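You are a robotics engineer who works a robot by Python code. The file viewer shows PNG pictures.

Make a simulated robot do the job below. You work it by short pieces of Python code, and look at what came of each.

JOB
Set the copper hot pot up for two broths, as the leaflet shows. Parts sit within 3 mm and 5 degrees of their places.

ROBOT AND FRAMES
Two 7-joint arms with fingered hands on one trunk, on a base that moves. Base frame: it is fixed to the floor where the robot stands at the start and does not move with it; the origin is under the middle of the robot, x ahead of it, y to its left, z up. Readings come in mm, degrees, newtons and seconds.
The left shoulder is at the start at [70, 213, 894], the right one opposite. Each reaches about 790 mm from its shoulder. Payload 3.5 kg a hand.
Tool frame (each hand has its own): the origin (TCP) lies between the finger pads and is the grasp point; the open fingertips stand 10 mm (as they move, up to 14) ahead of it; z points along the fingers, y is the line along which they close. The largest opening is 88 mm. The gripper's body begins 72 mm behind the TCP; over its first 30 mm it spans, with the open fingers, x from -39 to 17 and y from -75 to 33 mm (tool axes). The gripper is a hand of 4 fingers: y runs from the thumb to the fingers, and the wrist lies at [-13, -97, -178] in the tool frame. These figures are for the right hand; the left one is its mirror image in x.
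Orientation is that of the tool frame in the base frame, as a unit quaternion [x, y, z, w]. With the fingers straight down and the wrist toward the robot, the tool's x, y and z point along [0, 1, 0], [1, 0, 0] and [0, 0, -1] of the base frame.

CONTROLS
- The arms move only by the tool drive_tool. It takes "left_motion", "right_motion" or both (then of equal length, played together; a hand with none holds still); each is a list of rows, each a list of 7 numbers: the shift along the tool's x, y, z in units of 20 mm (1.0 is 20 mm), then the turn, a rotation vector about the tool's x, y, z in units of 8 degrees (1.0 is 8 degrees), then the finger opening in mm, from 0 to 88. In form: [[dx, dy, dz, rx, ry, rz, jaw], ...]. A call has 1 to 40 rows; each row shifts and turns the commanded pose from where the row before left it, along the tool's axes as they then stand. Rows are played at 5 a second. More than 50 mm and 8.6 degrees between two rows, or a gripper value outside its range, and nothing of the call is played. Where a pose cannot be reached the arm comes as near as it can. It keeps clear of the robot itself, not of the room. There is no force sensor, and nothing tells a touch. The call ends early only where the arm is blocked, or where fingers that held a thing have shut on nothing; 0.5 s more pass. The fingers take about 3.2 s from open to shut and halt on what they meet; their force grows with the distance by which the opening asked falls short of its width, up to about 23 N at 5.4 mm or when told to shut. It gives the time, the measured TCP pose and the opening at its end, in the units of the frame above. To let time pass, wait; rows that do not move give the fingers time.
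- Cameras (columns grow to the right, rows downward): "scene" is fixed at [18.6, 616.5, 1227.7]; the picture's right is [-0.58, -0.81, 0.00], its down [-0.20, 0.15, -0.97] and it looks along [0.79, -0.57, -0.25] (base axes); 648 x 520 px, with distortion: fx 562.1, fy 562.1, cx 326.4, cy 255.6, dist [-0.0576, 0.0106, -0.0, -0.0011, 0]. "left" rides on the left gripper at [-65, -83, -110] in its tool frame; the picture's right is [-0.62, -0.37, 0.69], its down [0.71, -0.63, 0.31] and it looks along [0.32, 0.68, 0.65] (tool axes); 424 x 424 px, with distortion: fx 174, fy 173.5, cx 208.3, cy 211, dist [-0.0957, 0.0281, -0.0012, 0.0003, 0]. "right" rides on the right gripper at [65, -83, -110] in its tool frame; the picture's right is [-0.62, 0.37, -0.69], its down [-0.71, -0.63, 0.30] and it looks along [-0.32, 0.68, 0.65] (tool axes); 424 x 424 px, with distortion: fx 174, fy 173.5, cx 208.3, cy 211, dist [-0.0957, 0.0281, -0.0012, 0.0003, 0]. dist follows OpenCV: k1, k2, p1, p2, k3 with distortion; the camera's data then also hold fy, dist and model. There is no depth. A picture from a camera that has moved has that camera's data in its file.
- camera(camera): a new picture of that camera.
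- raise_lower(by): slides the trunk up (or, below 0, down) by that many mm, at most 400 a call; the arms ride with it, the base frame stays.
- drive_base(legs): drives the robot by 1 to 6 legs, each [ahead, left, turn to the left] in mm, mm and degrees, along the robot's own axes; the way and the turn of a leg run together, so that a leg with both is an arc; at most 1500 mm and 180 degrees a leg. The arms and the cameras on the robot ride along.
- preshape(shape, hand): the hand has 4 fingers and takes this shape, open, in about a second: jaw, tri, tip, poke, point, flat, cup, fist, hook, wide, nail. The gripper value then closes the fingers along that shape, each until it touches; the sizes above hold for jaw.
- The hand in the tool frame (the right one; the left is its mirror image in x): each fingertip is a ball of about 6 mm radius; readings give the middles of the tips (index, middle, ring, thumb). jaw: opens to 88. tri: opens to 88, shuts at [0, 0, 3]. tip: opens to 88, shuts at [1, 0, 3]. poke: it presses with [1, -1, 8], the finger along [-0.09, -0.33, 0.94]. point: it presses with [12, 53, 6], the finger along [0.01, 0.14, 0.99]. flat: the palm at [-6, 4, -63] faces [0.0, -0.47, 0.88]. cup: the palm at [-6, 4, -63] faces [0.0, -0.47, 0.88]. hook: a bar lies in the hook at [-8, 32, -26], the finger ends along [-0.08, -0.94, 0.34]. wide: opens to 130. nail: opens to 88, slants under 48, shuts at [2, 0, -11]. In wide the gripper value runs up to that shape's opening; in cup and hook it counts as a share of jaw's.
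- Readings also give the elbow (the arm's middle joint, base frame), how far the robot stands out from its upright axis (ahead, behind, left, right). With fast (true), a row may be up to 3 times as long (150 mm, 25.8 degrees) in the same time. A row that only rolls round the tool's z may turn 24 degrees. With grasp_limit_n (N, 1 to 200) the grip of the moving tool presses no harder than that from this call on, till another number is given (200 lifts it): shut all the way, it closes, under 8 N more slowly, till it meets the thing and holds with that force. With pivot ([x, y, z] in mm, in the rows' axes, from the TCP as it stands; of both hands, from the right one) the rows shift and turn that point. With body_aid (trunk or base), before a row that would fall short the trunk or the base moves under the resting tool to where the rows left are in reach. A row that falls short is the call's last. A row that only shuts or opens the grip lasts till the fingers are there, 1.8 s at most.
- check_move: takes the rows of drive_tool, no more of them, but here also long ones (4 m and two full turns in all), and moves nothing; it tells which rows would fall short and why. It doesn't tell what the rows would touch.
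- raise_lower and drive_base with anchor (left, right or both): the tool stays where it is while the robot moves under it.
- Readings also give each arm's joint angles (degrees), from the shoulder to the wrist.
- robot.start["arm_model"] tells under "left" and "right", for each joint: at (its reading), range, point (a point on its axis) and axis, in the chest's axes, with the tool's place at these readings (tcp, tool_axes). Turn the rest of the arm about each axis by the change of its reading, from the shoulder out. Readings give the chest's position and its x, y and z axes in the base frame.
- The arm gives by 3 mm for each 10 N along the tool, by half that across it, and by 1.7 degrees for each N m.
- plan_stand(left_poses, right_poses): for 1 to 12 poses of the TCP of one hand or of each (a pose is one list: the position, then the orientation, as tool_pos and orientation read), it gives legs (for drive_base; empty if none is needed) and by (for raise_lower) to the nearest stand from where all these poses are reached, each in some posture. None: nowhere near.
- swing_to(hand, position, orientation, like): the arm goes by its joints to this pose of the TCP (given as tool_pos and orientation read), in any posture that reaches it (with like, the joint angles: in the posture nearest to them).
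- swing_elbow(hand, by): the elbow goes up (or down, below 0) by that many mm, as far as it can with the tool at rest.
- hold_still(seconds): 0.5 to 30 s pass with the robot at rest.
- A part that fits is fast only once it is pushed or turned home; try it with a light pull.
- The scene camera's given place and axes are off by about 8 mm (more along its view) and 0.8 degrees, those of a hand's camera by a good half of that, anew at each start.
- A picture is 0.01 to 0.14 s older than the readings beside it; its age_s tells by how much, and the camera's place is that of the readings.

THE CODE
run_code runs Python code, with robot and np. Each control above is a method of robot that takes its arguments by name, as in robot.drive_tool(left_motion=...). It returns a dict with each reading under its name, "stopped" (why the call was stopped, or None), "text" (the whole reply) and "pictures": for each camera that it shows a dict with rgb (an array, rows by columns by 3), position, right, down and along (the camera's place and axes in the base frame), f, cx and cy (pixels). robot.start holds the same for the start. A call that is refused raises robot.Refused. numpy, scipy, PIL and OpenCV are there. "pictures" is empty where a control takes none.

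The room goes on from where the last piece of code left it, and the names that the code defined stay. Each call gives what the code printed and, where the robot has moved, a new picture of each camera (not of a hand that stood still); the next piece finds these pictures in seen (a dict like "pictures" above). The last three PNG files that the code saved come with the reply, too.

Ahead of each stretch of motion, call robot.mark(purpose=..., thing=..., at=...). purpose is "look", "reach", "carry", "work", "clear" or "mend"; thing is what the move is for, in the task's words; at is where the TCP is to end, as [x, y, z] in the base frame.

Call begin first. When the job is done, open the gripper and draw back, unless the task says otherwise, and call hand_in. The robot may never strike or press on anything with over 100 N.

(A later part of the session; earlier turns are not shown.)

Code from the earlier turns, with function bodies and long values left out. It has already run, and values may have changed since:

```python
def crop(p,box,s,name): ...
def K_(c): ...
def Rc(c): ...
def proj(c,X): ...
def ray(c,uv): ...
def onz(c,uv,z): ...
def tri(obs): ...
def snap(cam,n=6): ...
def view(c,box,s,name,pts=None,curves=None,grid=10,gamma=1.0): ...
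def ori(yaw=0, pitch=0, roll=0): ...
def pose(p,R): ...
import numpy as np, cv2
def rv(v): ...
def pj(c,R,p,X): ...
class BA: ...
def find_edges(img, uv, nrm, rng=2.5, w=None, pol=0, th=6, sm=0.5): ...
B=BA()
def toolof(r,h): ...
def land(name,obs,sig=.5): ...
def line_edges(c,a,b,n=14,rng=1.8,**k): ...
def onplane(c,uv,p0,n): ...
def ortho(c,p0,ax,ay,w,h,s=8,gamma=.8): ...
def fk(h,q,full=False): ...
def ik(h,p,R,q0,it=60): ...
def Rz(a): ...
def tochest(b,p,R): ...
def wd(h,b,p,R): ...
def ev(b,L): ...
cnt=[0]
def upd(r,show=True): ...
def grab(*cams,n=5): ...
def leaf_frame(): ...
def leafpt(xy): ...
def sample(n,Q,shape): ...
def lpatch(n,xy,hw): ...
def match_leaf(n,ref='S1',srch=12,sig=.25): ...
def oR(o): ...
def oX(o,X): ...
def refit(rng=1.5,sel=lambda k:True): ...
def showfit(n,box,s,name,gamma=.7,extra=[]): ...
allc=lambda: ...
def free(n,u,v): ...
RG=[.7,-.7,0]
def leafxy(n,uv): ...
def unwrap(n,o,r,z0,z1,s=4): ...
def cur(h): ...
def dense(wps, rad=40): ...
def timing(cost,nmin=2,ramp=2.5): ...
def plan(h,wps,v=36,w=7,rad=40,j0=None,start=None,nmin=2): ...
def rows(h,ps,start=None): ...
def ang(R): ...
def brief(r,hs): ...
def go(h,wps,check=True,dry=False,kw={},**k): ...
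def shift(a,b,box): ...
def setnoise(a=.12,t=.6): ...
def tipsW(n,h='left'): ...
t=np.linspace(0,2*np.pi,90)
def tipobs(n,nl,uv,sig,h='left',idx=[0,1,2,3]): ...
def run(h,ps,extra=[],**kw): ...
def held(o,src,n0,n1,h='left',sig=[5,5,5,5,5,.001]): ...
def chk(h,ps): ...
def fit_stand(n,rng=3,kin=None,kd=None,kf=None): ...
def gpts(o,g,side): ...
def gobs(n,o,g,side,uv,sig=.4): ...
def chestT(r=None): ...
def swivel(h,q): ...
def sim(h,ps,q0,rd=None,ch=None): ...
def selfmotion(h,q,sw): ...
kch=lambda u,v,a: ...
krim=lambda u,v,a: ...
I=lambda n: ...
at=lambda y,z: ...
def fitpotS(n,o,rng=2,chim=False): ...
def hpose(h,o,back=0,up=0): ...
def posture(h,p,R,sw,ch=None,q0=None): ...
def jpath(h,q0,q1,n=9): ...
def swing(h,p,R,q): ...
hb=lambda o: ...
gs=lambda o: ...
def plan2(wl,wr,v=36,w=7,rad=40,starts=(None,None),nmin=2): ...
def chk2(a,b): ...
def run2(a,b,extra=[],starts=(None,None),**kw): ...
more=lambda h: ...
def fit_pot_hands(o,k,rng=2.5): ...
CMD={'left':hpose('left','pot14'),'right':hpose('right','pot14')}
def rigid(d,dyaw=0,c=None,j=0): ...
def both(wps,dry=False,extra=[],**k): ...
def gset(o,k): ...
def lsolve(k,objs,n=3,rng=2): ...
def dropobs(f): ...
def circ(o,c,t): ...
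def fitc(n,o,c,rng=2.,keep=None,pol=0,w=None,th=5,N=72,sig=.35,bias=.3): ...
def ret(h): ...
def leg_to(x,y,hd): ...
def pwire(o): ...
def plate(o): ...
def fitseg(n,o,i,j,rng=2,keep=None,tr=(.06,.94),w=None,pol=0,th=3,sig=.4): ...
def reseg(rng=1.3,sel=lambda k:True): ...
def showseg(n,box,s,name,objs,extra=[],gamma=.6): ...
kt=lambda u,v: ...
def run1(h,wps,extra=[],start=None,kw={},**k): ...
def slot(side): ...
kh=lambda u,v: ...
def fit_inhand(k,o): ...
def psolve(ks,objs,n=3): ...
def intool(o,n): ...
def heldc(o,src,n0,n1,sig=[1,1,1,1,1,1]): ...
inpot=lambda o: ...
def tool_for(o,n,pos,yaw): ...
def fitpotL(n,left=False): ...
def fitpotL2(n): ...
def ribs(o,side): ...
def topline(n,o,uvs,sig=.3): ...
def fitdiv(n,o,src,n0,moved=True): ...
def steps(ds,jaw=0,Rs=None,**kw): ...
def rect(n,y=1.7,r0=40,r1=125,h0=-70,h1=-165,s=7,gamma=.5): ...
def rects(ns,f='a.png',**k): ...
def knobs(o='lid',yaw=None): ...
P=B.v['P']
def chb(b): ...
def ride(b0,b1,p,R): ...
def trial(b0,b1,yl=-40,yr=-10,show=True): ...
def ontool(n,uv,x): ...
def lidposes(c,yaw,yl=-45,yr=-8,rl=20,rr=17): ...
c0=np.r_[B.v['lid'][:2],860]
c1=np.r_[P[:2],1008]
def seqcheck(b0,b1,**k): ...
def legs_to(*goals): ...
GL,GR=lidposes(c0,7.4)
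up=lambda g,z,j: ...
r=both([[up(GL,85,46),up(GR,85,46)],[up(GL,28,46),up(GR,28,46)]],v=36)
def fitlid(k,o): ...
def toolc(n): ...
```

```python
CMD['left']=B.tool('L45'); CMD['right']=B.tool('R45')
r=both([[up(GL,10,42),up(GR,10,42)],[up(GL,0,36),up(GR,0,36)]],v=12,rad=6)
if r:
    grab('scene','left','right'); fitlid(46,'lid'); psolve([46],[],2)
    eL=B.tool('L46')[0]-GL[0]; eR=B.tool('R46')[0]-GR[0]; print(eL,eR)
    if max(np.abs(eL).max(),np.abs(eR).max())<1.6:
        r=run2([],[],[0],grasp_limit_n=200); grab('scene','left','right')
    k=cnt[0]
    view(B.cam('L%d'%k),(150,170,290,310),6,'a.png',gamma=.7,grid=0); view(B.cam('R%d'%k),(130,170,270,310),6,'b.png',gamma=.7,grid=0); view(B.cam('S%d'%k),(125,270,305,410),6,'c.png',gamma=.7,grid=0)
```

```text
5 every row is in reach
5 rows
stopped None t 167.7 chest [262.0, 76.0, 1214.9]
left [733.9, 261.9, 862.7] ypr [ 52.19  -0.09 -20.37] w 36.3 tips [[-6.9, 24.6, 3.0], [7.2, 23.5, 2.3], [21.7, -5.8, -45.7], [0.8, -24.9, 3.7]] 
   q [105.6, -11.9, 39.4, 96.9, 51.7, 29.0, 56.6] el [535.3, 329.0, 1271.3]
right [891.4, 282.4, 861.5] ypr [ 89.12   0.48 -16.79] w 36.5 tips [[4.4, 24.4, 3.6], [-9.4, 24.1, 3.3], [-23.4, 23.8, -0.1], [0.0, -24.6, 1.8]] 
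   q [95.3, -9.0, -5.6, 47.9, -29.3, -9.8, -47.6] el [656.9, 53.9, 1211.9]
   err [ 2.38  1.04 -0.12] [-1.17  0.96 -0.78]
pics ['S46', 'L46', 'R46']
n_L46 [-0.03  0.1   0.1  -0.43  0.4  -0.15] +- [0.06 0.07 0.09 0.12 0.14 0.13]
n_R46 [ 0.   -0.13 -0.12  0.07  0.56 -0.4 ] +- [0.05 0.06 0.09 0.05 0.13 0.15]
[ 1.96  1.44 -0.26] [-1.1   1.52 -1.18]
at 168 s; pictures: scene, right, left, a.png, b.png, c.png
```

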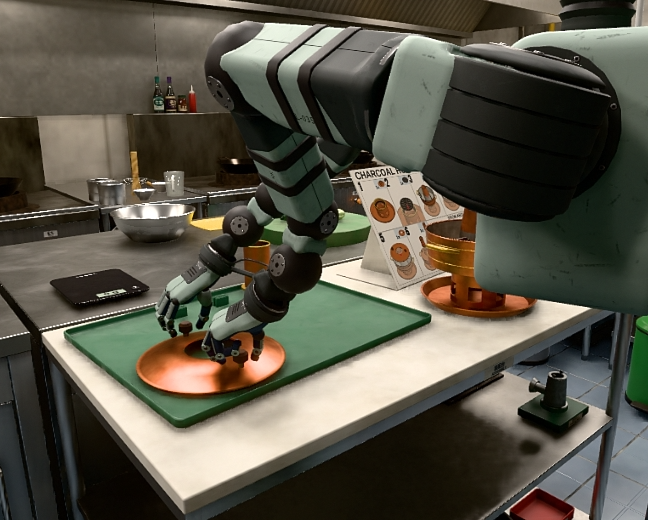

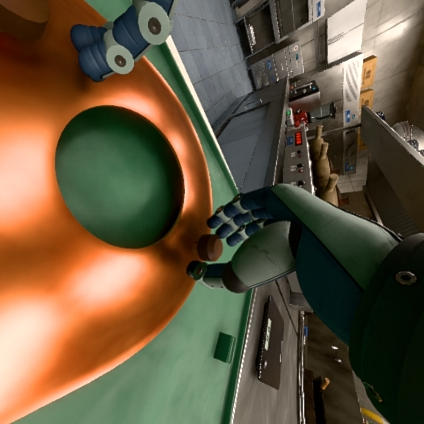

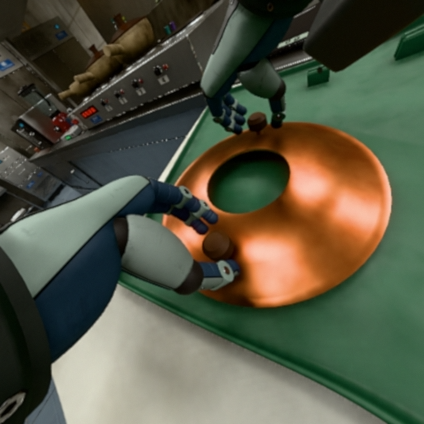

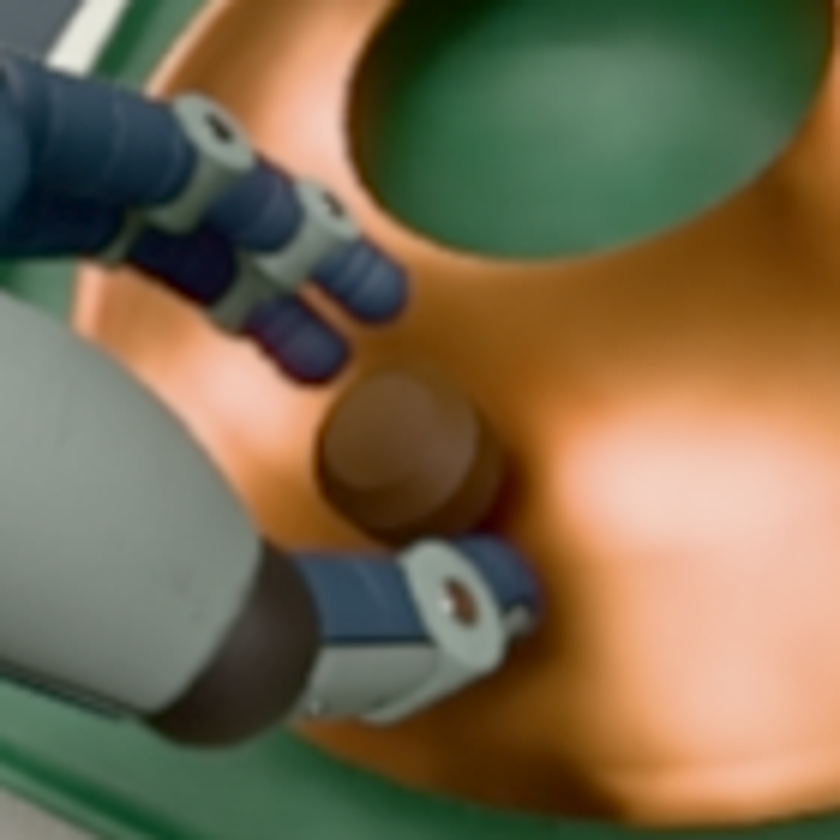

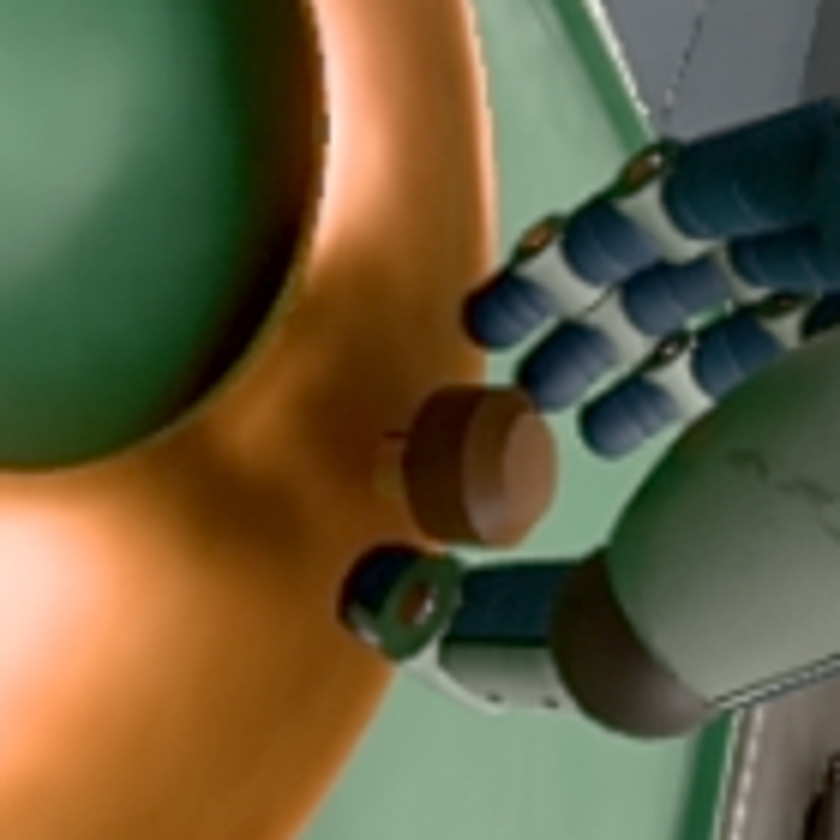

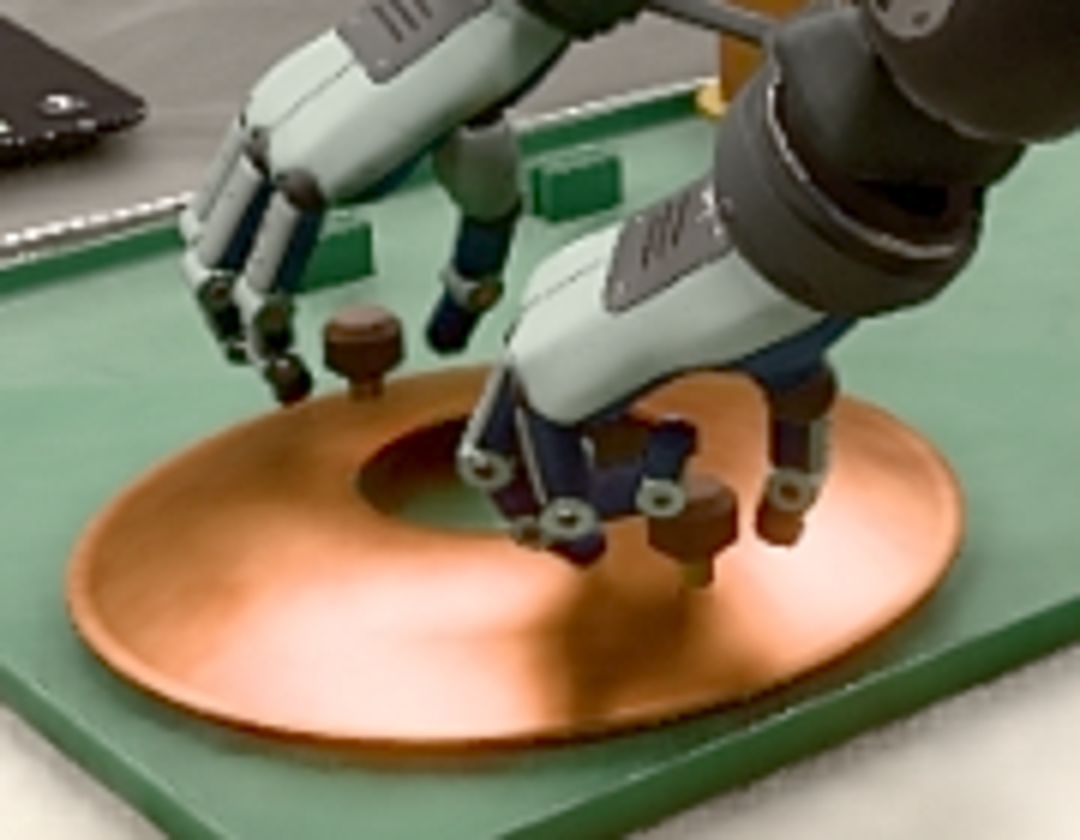

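```python
sts=(B.tool('L46'),B.tool('R46'))
r=run2([(GL[0],sts[0][1],29)],[(GR[0]-[0,0,.3],sts[1][1],29)],[0],starts=sts,grasp_limit_n=200)
CMD['left']=(GL[0],sts[0][1]); CMD['right']=(GR[0]-[0,0,.3],sts[1][1])
grab('scene','left','right'); k=cnt[0]
def lidshots(k):
    view(B.cam('L%d'%k),(150,170,290,310),6,'a.png',gamma=.7,grid=0); view(B.cam('R%d'%k),(130,170,270,310),6,'b.png',gamma=.7,grid=0)
lidshots(k); view(B.cam('S%d'%k),(125,270,305,410),6,'c.png',gamma=.7,grid=0,curves=[circ('lid','lid_out',t)])
```

```text
2 rows
stopped None t 169.5 chest [261.9, 75.8, 1214.9]
left [733.0, 261.4, 861.9] ypr [ 52.3   -0.11 -20.37] w 14.2 tips [[-8.5, 13.1, 2.8], [8.2, 12.6, 3.0], [21.1, -6.5, -50.6], [0.4, -14.6, 1.7]] 
   q [105.6, -12.1, 39.5, 97.3, 52.0, 29.2, 57.2] el [535.3, 329.0, 1271.3]
right [891.9, 280.3, 862.2] ypr [ 89.22   0.58 -16.68] w 15.1 tips [[1.2, 14.2, 2.5], [-8.5, 14.7, 3.0], [-23.7, 7.7, 0.4], [0.0, -15.4, 2.0]] 
   q [95.5, -8.8, -5.7, 48.4, -29.6, -9.7, -47.7] el [656.7, 53.3, 1214.0]
   err [ 1.48  0.54 -0.92] [-0.67 -1.14  0.22]
pics ['S47', 'L47', 'R47']
at 169 s; pictures: scene, right, left, a.png, b.png, c.png
```

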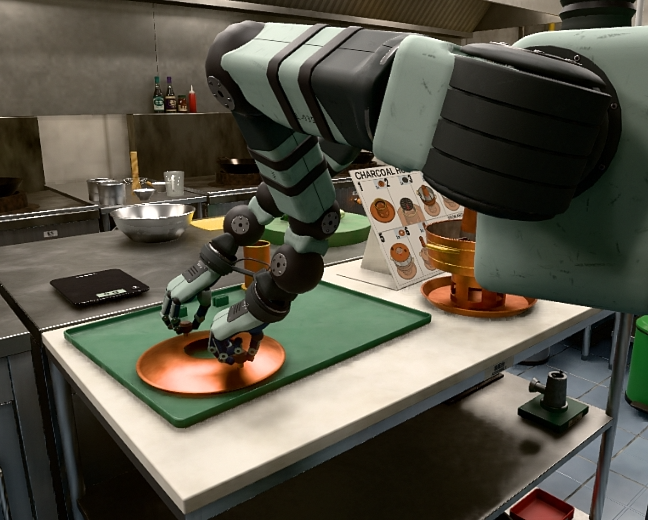

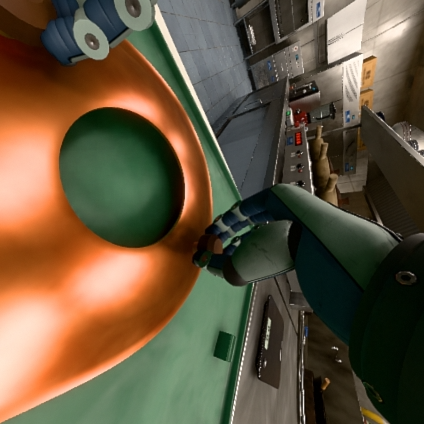

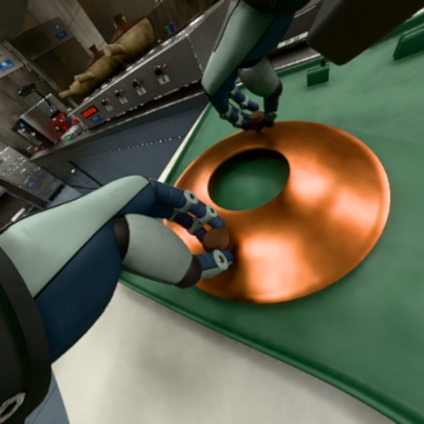

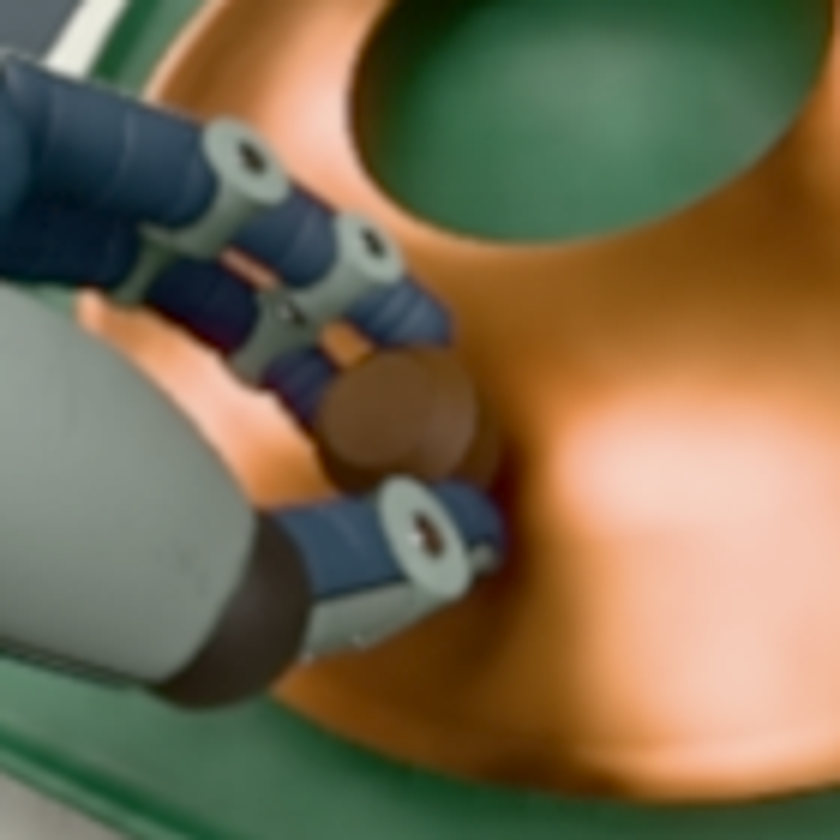

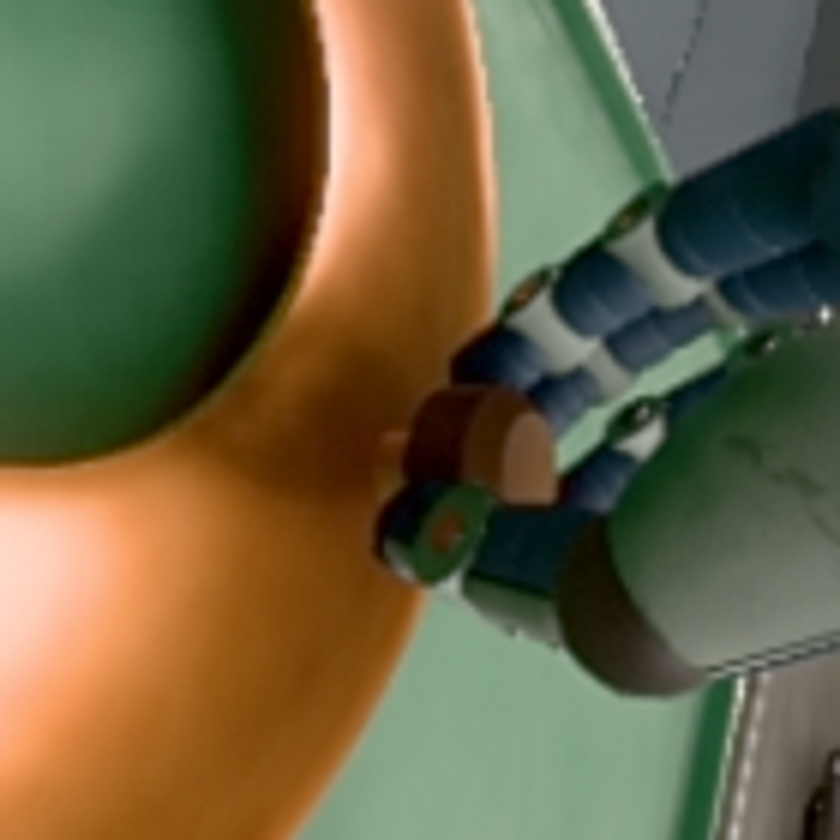

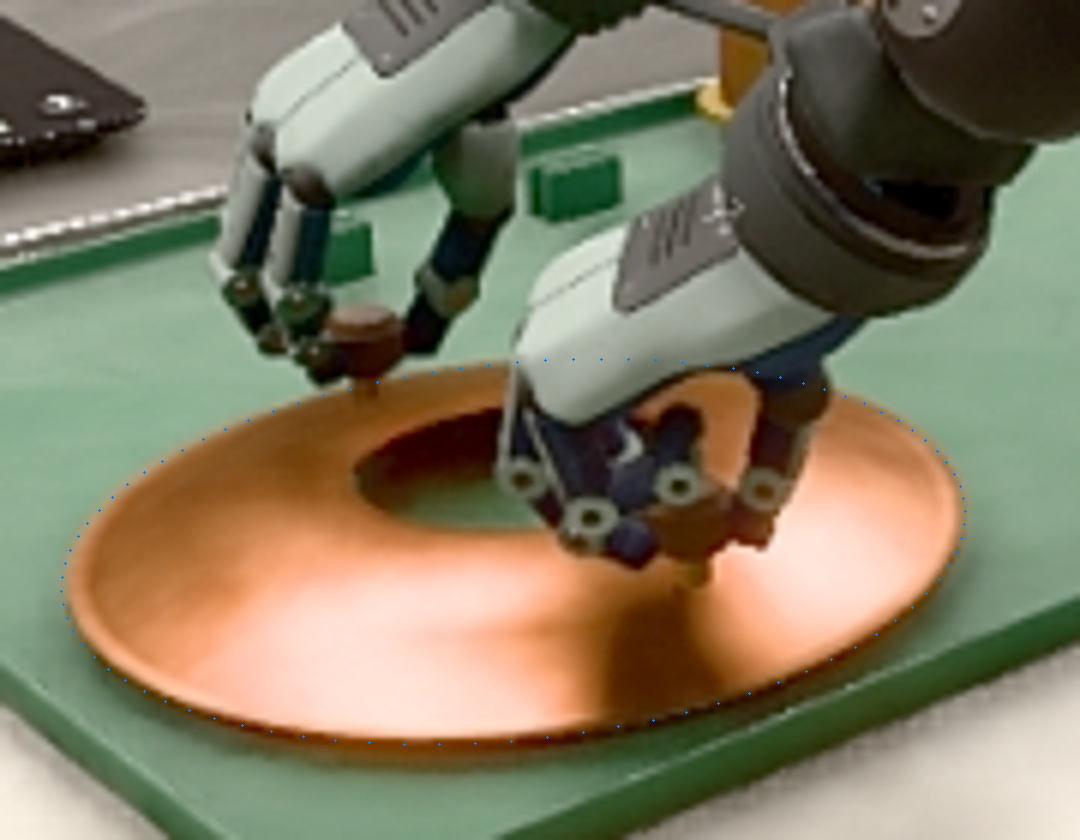

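```python
FL,FR=lidposes(c1,-87.5)
robot.mark(purpose='carry',thing='lid',at=[float(x) for x in FL[0]])
B.add('lid47',B.v['lid'].copy(),[3,3,3,2,2,.01]); fitlid(47,'lid47'); psolve([47],['lid47'],2)
r=both([rigid([0,0,25])],v=10)
grab('scene','left','right'); k=cnt[0]
def lidnow(k,src,k0,scene=False):
    o='lid%d'%k; heldc(o,src,'R%d'%k0,'R%d'%k,[5,5,5,3,3,.01]); fitlid(k,o); psolve([k],[o],3)
    for n,j in(('L%d'%k,1),('R%d'%k,0)): p,R=B.tool(n); print(n,'tool',p,'knob in tool',R.T@(knobs(o)[j]-p),'centre in tool',R.T@(B.v[o][:3]-p))
    return o
for n,j in(('L47',1),('R47',0)): p,R=B.tool(n); print(n,'knob in tool',R.T@(knobs('lid47')[j]-p),'centre in tool',R.T@(B.v['lid47'][:3]-p))
o=lidnow(k,'lid47',47)
lidshots(k); view(B.cam('S%d'%k),(125,260,305,400),6,'c.png',gamma=.7,grid=0,curves=[circ(o,'lid_out',t)])
```

```text
lid47 [814.77 269.71 831.11   0.17   0.1    7.4 ] +- [0.19 0.21 0.23 0.09 0.09 0.01]
n_L47 [-0.04 -0.02 -0.05  0.47 -0.18  0.26] +- [0.08 0.08 0.09 0.19 0.2  0.21]
n_R47 [ 0.06 -0.09 -0.06 -0.48  0.19 -0.26] +- [0.08 0.08 0.09 0.19 0.2  0.21]
5 every row is in reach
5 rows
stopped None t 170.8 chest [263.3, 76.0, 1213.8]
left [733.3, 260.5, 887.2] ypr [ 52.19  -0.09 -20.37] w 14.0 tips [[-4.8, 14.0, 4.5], [8.2, 12.6, 3.0], [20.8, -3.9, -54.7], [0.4, -14.6, 1.7]] 
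   q [109.7, -11.0, 41.6, 100.5, 53.4, 27.4, 57.9] el [529.2, 333.2, 1290.7]
right [890.7, 281.5, 887.3] ypr [ 89.22   0.58 -16.68] w 13.5 tips [[4.9, 11.7, 3.2], [-10.0, 15.2, 4.4], [-23.7, 7.7, 0.4], [-0.1, -13.8, 1.9]] 
   q [100.3, -9.4, -5.8, 53.0, -30.3, -9.6, -47.1] el [655.0, 51.9, 1236.5]
   err [ 1.78 -0.36 -0.62] [-1.87  0.06  0.32]
pics ['S48', 'L48', 'R48']
L47 knob in tool [-0.98 -1.82  0.84] centre in tool [-44.55  56.6   49.58]
R47 knob in tool [-4.58 -0.23  1.84] centre in tool [ 82.13 -12.     7.32]
lid48 [815.81 269.56 854.17  -1.32   0.02   7.45] +- [0.19 0.21 0.23 0.09 0.09 0.01]
n_L48 [ 0.06 -0.03 -0.01  0.13 -0.    0.39] +- [0.08 0.08 0.09 0.19 0.2  0.21]
n_R48 [-0.03 -0.14 -0.   -0.13  0.   -0.39] +- [0.08 0.08 0.09 0.19 0.2  0.21]
L48 tool [733.43 260.5  887.59] knob in tool [-0.23 -0.16  2.93] centre in tool [-44.16  57.71  52.01]
R48 tool [890.57 281.5  886.91] knob in tool [-5.74 -0.54  4.36] centre in tool [ 80.88 -13.05   9.63]
at 171 s; pictures: scene, right, left, a.png, b.png, c.png
```

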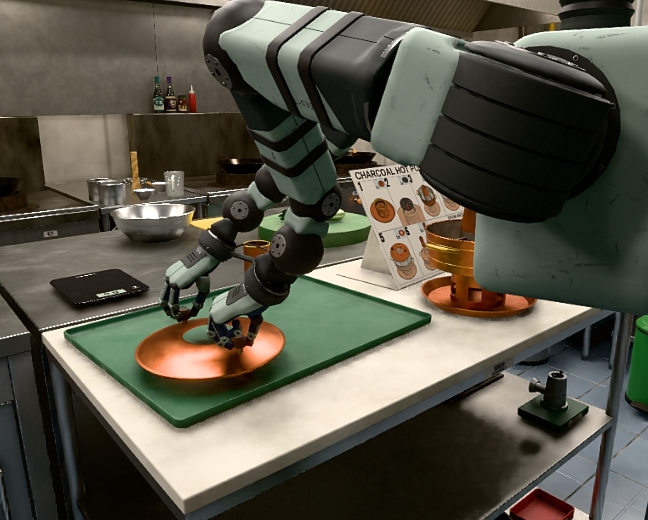

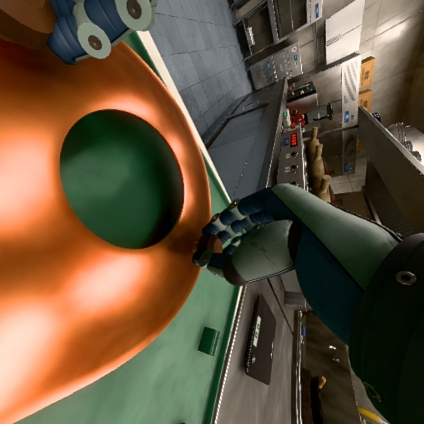

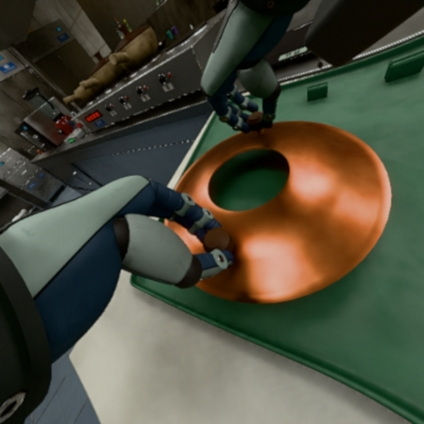

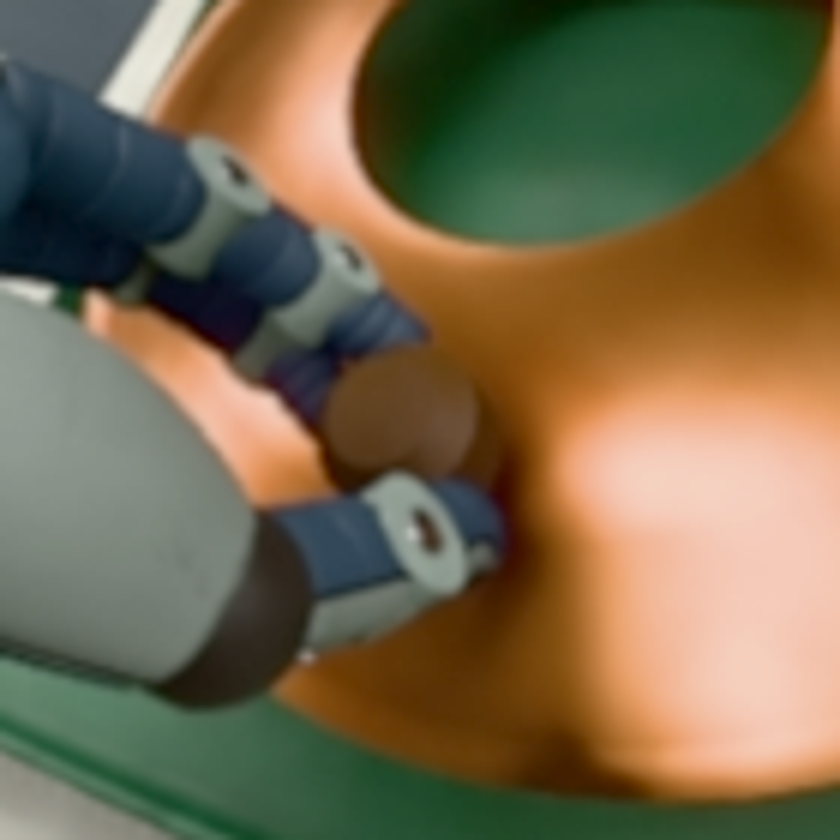

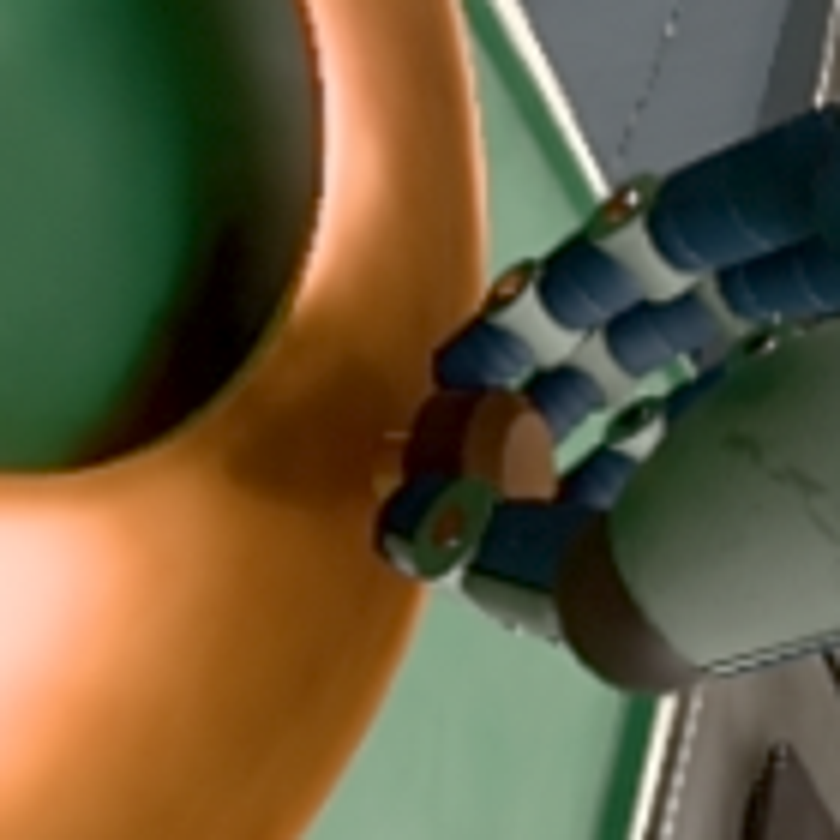

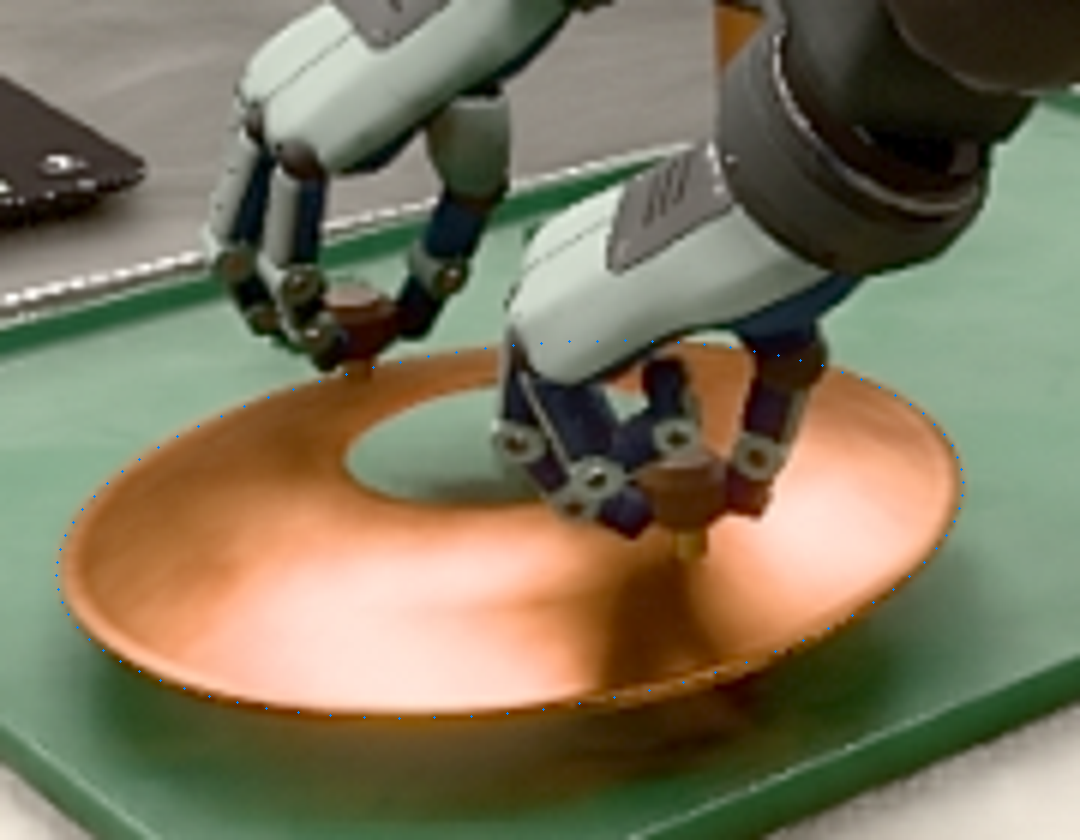

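```python
u=Rz(7.4)@[1,0,0]
w=rigid([0,0,6]); w[1]=(w[1][0]+3*u,w[1][1],0)
r=both([w],v=6)
import time; time.sleep(1.5)
grab('scene','left','right'); k=cnt[0]
o=lidnow(k,'lid48',48); lidshots(k)
rr=robot.camera(camera='scene'); print({x:rr[x] for x in rr if 'tips' in x or 'time' in x})
```

```text
3 every row is in reach
3 rows
stopped None t 171.9 chest [263.2, 76.0, 1213.8]
left [733.4, 260.8, 894.2] ypr [ 52.15   0.14 -20.65] w 14.1 tips [[-4.8, 14.0, 4.5], [8.2, 12.6, 3.0], [20.8, -3.9, -54.7], [0.4, -14.6, 1.7]] 
   q [110.7, -10.8, 42.2, 100.9, 53.7, 26.8, 57.9] el [524.6, 336.6, 1293.6]
right [893.6, 280.9, 894.4] ypr [ 89.37   0.32 -16.68] w 13.4 tips [[4.9, 11.7, 3.2], [-10.0, 15.2, 4.4], [-23.7, 7.7, 0.4], [1.2, -13.5, 1.8]] 
   q [100.9, -9.4, -5.9, 52.6, -30.5, -10.6, -46.8] el [656.5, 54.6, 1242.7]
   err [ 1.88 -0.06  0.38] [-1.95 -0.93  1.42]
pics ['S49', 'L49', 'R49']
lid49 [817.43 269.49 860.83  -1.49   0.35   7.66] +- [0.19 0.22 0.23 0.09 0.09 0.01]
n_L49 [-0.06  0.15 -0.1  -0.66 -0.48 -0.11] +- [0.08 0.08 0.09 0.19 0.2  0.21]
n_R49 [ 0.06 -0.1  -0.08  0.66  0.47  0.11] +- [0.08 0.08 0.09 0.19 0.2  0.21]
L49 tool [732.74 260.32 894.09] knob in tool [-2.39  1.31  3.02] centre in tool [-45.61  59.26  52.63]
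R49 tool [894.26 281.37 894.51] knob in tool [-3.47 -0.11  5.2 ] centre in tool [ 83.13 -12.92  10.03]
{}
at 172 s; pictures: scene, right, left, a.png, b.png
```

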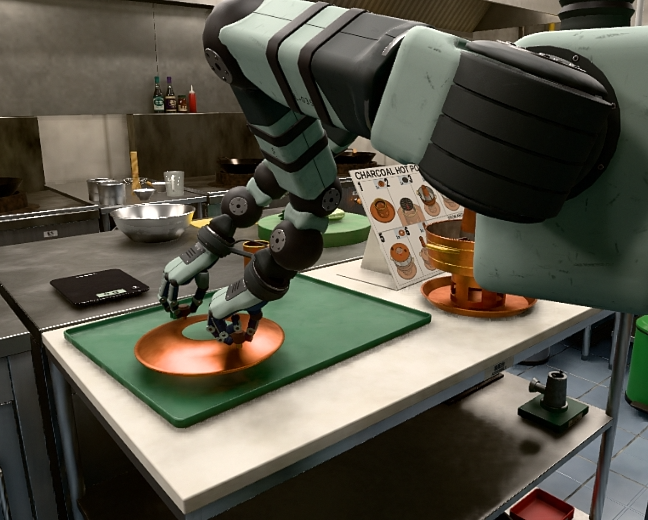

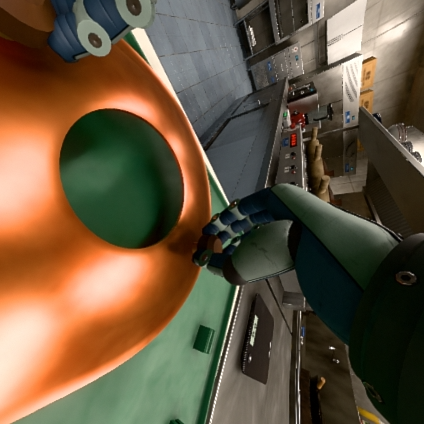

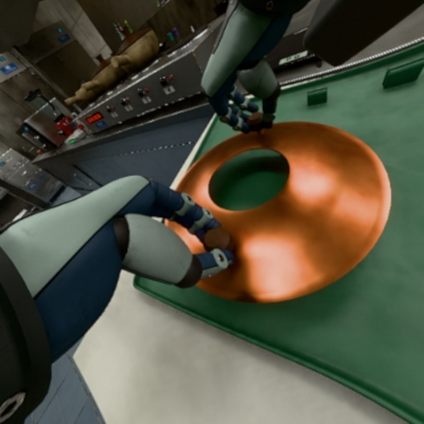

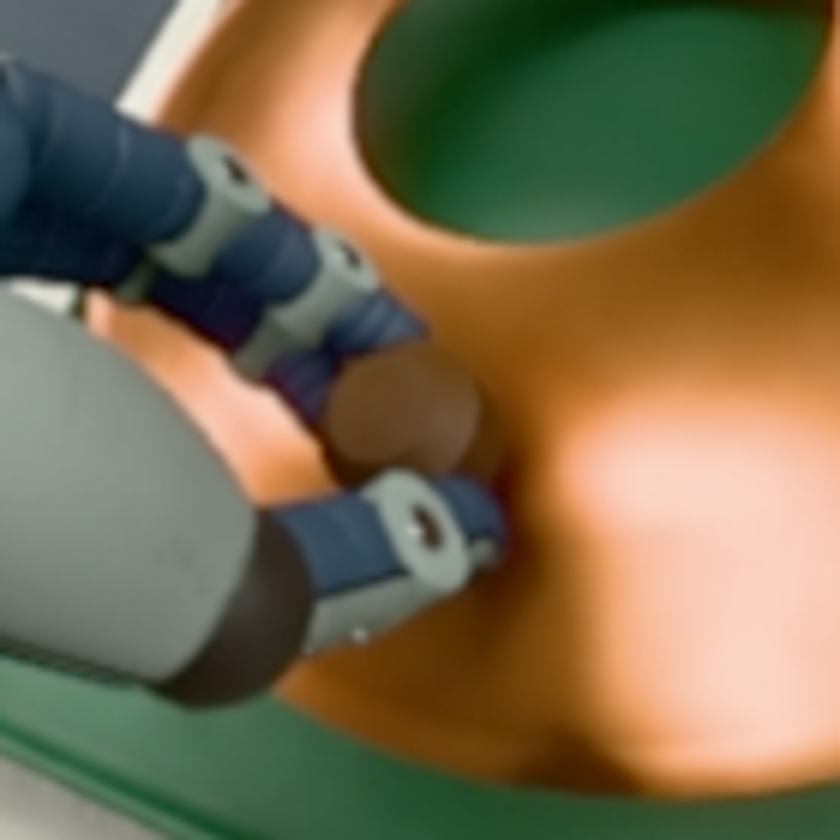

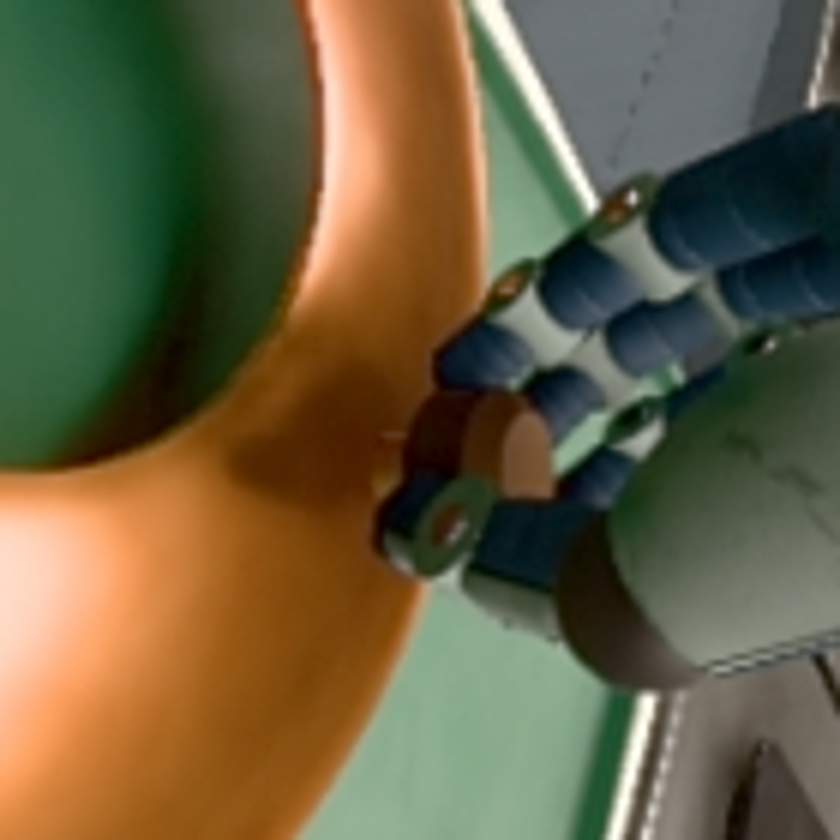

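```python
for n in ['R45','R46','R47','R48','R49','L45','L46','L47','L48','L49']:
    p,R=B.tool(n); R_,c=B.Rp(n); k=int(n[1:]); o='lid' if k<47 else 'lid%d'%k
    print(n,'cam in tool',R.T@(c-p),'knob in cam',R_@(knobs(o)[0 if n[0]=='R' else 1]-c),'centre in cam',R_@(B.v[o][:3]-c),B.v['n_'+n][3:])
print(B.pics['R49'].keys(), B.v['c_right'], B.v['c_left'])
print(B.pics['R49']['c']['position'],B.Rp('R49')[1])
```

```text
R45 cam in tool [  71.55  -84.4  -108.71] knob in cam [-23.19  33.15 167.81] centre in cam [-85.1  -19.62 135.11] [0.39 0.25 0.32]
R46 cam in tool [  70.22  -85.46 -109.26] knob in cam [  1.1   32.41 153.69] centre in cam [-60.98 -20.   120.72] [ 0.07  0.56 -0.4 ]
R47 cam in tool [  70.08  -84.99 -109.28] knob in cam [  1.56  32.45 155.08] centre in cam [-60.61 -20.06 122.45] [-0.48  0.19 -0.26]
R48 cam in tool [  69.44  -85.29 -108.25] knob in cam [  0.74  33.19 156.25] centre in cam [-61.44 -18.89 122.94] [-0.13  0.   -0.39]
R49 cam in tool [  71.08  -84.86 -107.75] knob in cam [  0.37  32.99 156.23] centre in cam [-61.56 -19.19 122.61] [0.66 0.47 0.11]
L45 cam in tool [ -62.48  -76.05 -103.33] knob in cam [ 19.18  39.27 163.55] centre in cam [ 59.21 -14.7  219.86] [-0.38  0.48 -0.09]
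L46 cam in tool [ -62.4   -77.79 -103.79] knob in cam [  6.81  27.67 140.82] centre in cam [ 46.87 -25.93 197.47] [-0.43  0.4  -0.15]
L47 cam in tool [ -61.72  -79.9  -104.76] knob in cam [  7.65  25.01 142.31] centre in cam [ 47.61 -28.42 199.18] [ 0.47 -0.18  0.26]
L48 cam in tool [ -61.15  -78.84 -103.84] knob in cam [  7.74  25.36 143.51] centre in cam [ 48.35 -27.69 200.29] [ 0.13 -0.    0.39]
L49 cam in tool [ -63.39  -77.03 -103.74] knob in cam [  8.14  25.07 143.39] centre in cam [ 48.57 -27.72 200.53] [-0.66 -0.48 -0.11]
dict_keys(['typ', 'c', 'R', 'p', 'tool', 'read']) [ 0.45  0.34 -0.09 -4.49 -1.67 -2.06] [0.64 0.26 0.36 0.81 0.24 8.11]
[797.9 198.5 979.3] [794.19 197.05 976.6 ]
at 172 s; pictures: none, as the robot has not moved
```

```python
b1=(266,-72,-20,1213.8)
o='lid49'; cl=B.v[o][:3].copy(); yl_=B.v[o][5]
pt,Rt=ride(chb(b1),chestT(),np.r_[P[:2],1094],Rz(-87.5)); dy=np.degrees(np.arctan2(Rt[1,0],Rt[0,0]))-yl_; d=pt-cl; print(d,dy)
wps=[rigid(np.r_[d[:2]*f,d[2]*g],dy*f,c=cl) for f,g in[(.1,.125),(.225,.25),(.355,.375),(.485,.5),(.615,.625),(.745,.75),(.875,.875),(1,1)]]
a,b=plan2([w[0] for w in wps],[w[1] for w in wps],starts=(CMD['left'],CMD['right']),v=20,w=4,rad=12)
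print([round(np.linalg.norm(x[0]-y[0]),1) for x,y in zip(a,b)]); print([ (x[1].T@(y[0]-x[0])).round(1) for x,y in zip(a,b)][::3])
r=both(wps,v=20,w=4,rad=12)
if r:
    print([swivel(h,r[h+'_joint angles']) for h in('left','right')])
    grab('scene','left','right'); k=cnt[0]; o=lidnow(k,'lid49',49); lidshots(k)
    def incam(k):
        for n in('L%d'%k,'R%d'%k):
            R_,c=B.Rp(n); o='lid%d'%k; print(n,'knob in cam',R_@(knobs(o)[0 if n[0]=='R' else 1]-c),'centre in cam',R_@(B.v[o][:3]-c))
    incam(k)
```

```text
[-14.19 -56.72 230.54] -53.16736616993977
[np.float64(165.3), np.float64(165.2), np.float64(165.1), np.float64(165.1), np.float64(165.1), np.float64(165.1), np.float64(165.1), np.float64(165.1), np.float64(165.1), np.float64(165.1), np.float64(165.1), np.float64(165.1), np.float64(165.1), np.float64(165.1), np.float64(165.2), np.float64(165.4)]
[array([-109.4,  116.9,   41. ]), array([-109.3,  116.8,   41. ]), array([-109.2,  116.8,   41. ]), array([-109.3,  116.8,   41. ]), array([-109.3,  116.8,   41. ]), array([-109.4,  117. ,   41. ])]
16 every row is in reach
16 rows
stopped None t 175.6 chest [261.8, 76.1, 1214.0]
left [745.6, 275.1, 1125.9] ypr [ -0.62  -0.22 -20.36] w 13.8 tips [[-5.0, 14.8, 4.3], [8.6, 12.6, 3.6], [20.7, -2.6, -55.2], [0.7, -14.8, 1.6]] 
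   q [139.5, 19.0, 42.9, 102.5, 17.5, -13.0, -12.3] el [399.3, 446.4, 1415.6]
right [858.5, 159.1, 1125.3] ypr [ 36.74   0.17 -16.77] w 13.5 tips [[4.9, 11.7, 3.2], [-10.3, 14.8, 3.3], [-23.7, 7.7, 0.4], [-0.2, -13.9, 2.2]] 
   q [152.3, -11.6, 5.6, 98.8, 5.0, -13.4, -10.0] el [524.6, 21.0, 1455.4]
   err [ 0.78 -1.26  1.54] [-1.44  1.46  1.77]
[np.float64(37.17287335795341), np.float64(-8.497281271600096)]
pics ['S50', 'L50', 'R50']
lid50 [ 803.25  213.99 1092.27   -1.17    0.98  -45.2 ] +- [0.21 0.2  0.23 0.08 0.1  0.01]
n_L50 [ 0.09  0.12 -0.14 -0.64 -0.16 -0.03] +- [0.08 0.09 0.09 0.2  0.19 0.21]
n_R50 [-0.07 -0.11 -0.12  0.64  0.16  0.04] +- [0.08 0.08 0.09 0.2  0.19 0.21]
L50 tool [ 744.96  274.94 1125.87] knob in tool [-0.72  0.94  3.78] centre in tool [-44.84  59.36  52.02]
R50 tool [ 859.14  159.26 1125.34] knob in tool [-3.05  0.27  3.41] centre in tool [ 83.54 -12.26   9.13]
L50 knob in cam [  6.83  25.31 144.3 ] centre in cam [ 46.85 -28.75 200.54]
R50 knob in cam [  0.27  32.76 156.01] centre in cam [-62.42 -18.89 122.98]
at 176 s; pictures: scene, right, left, a.png, b.png
```

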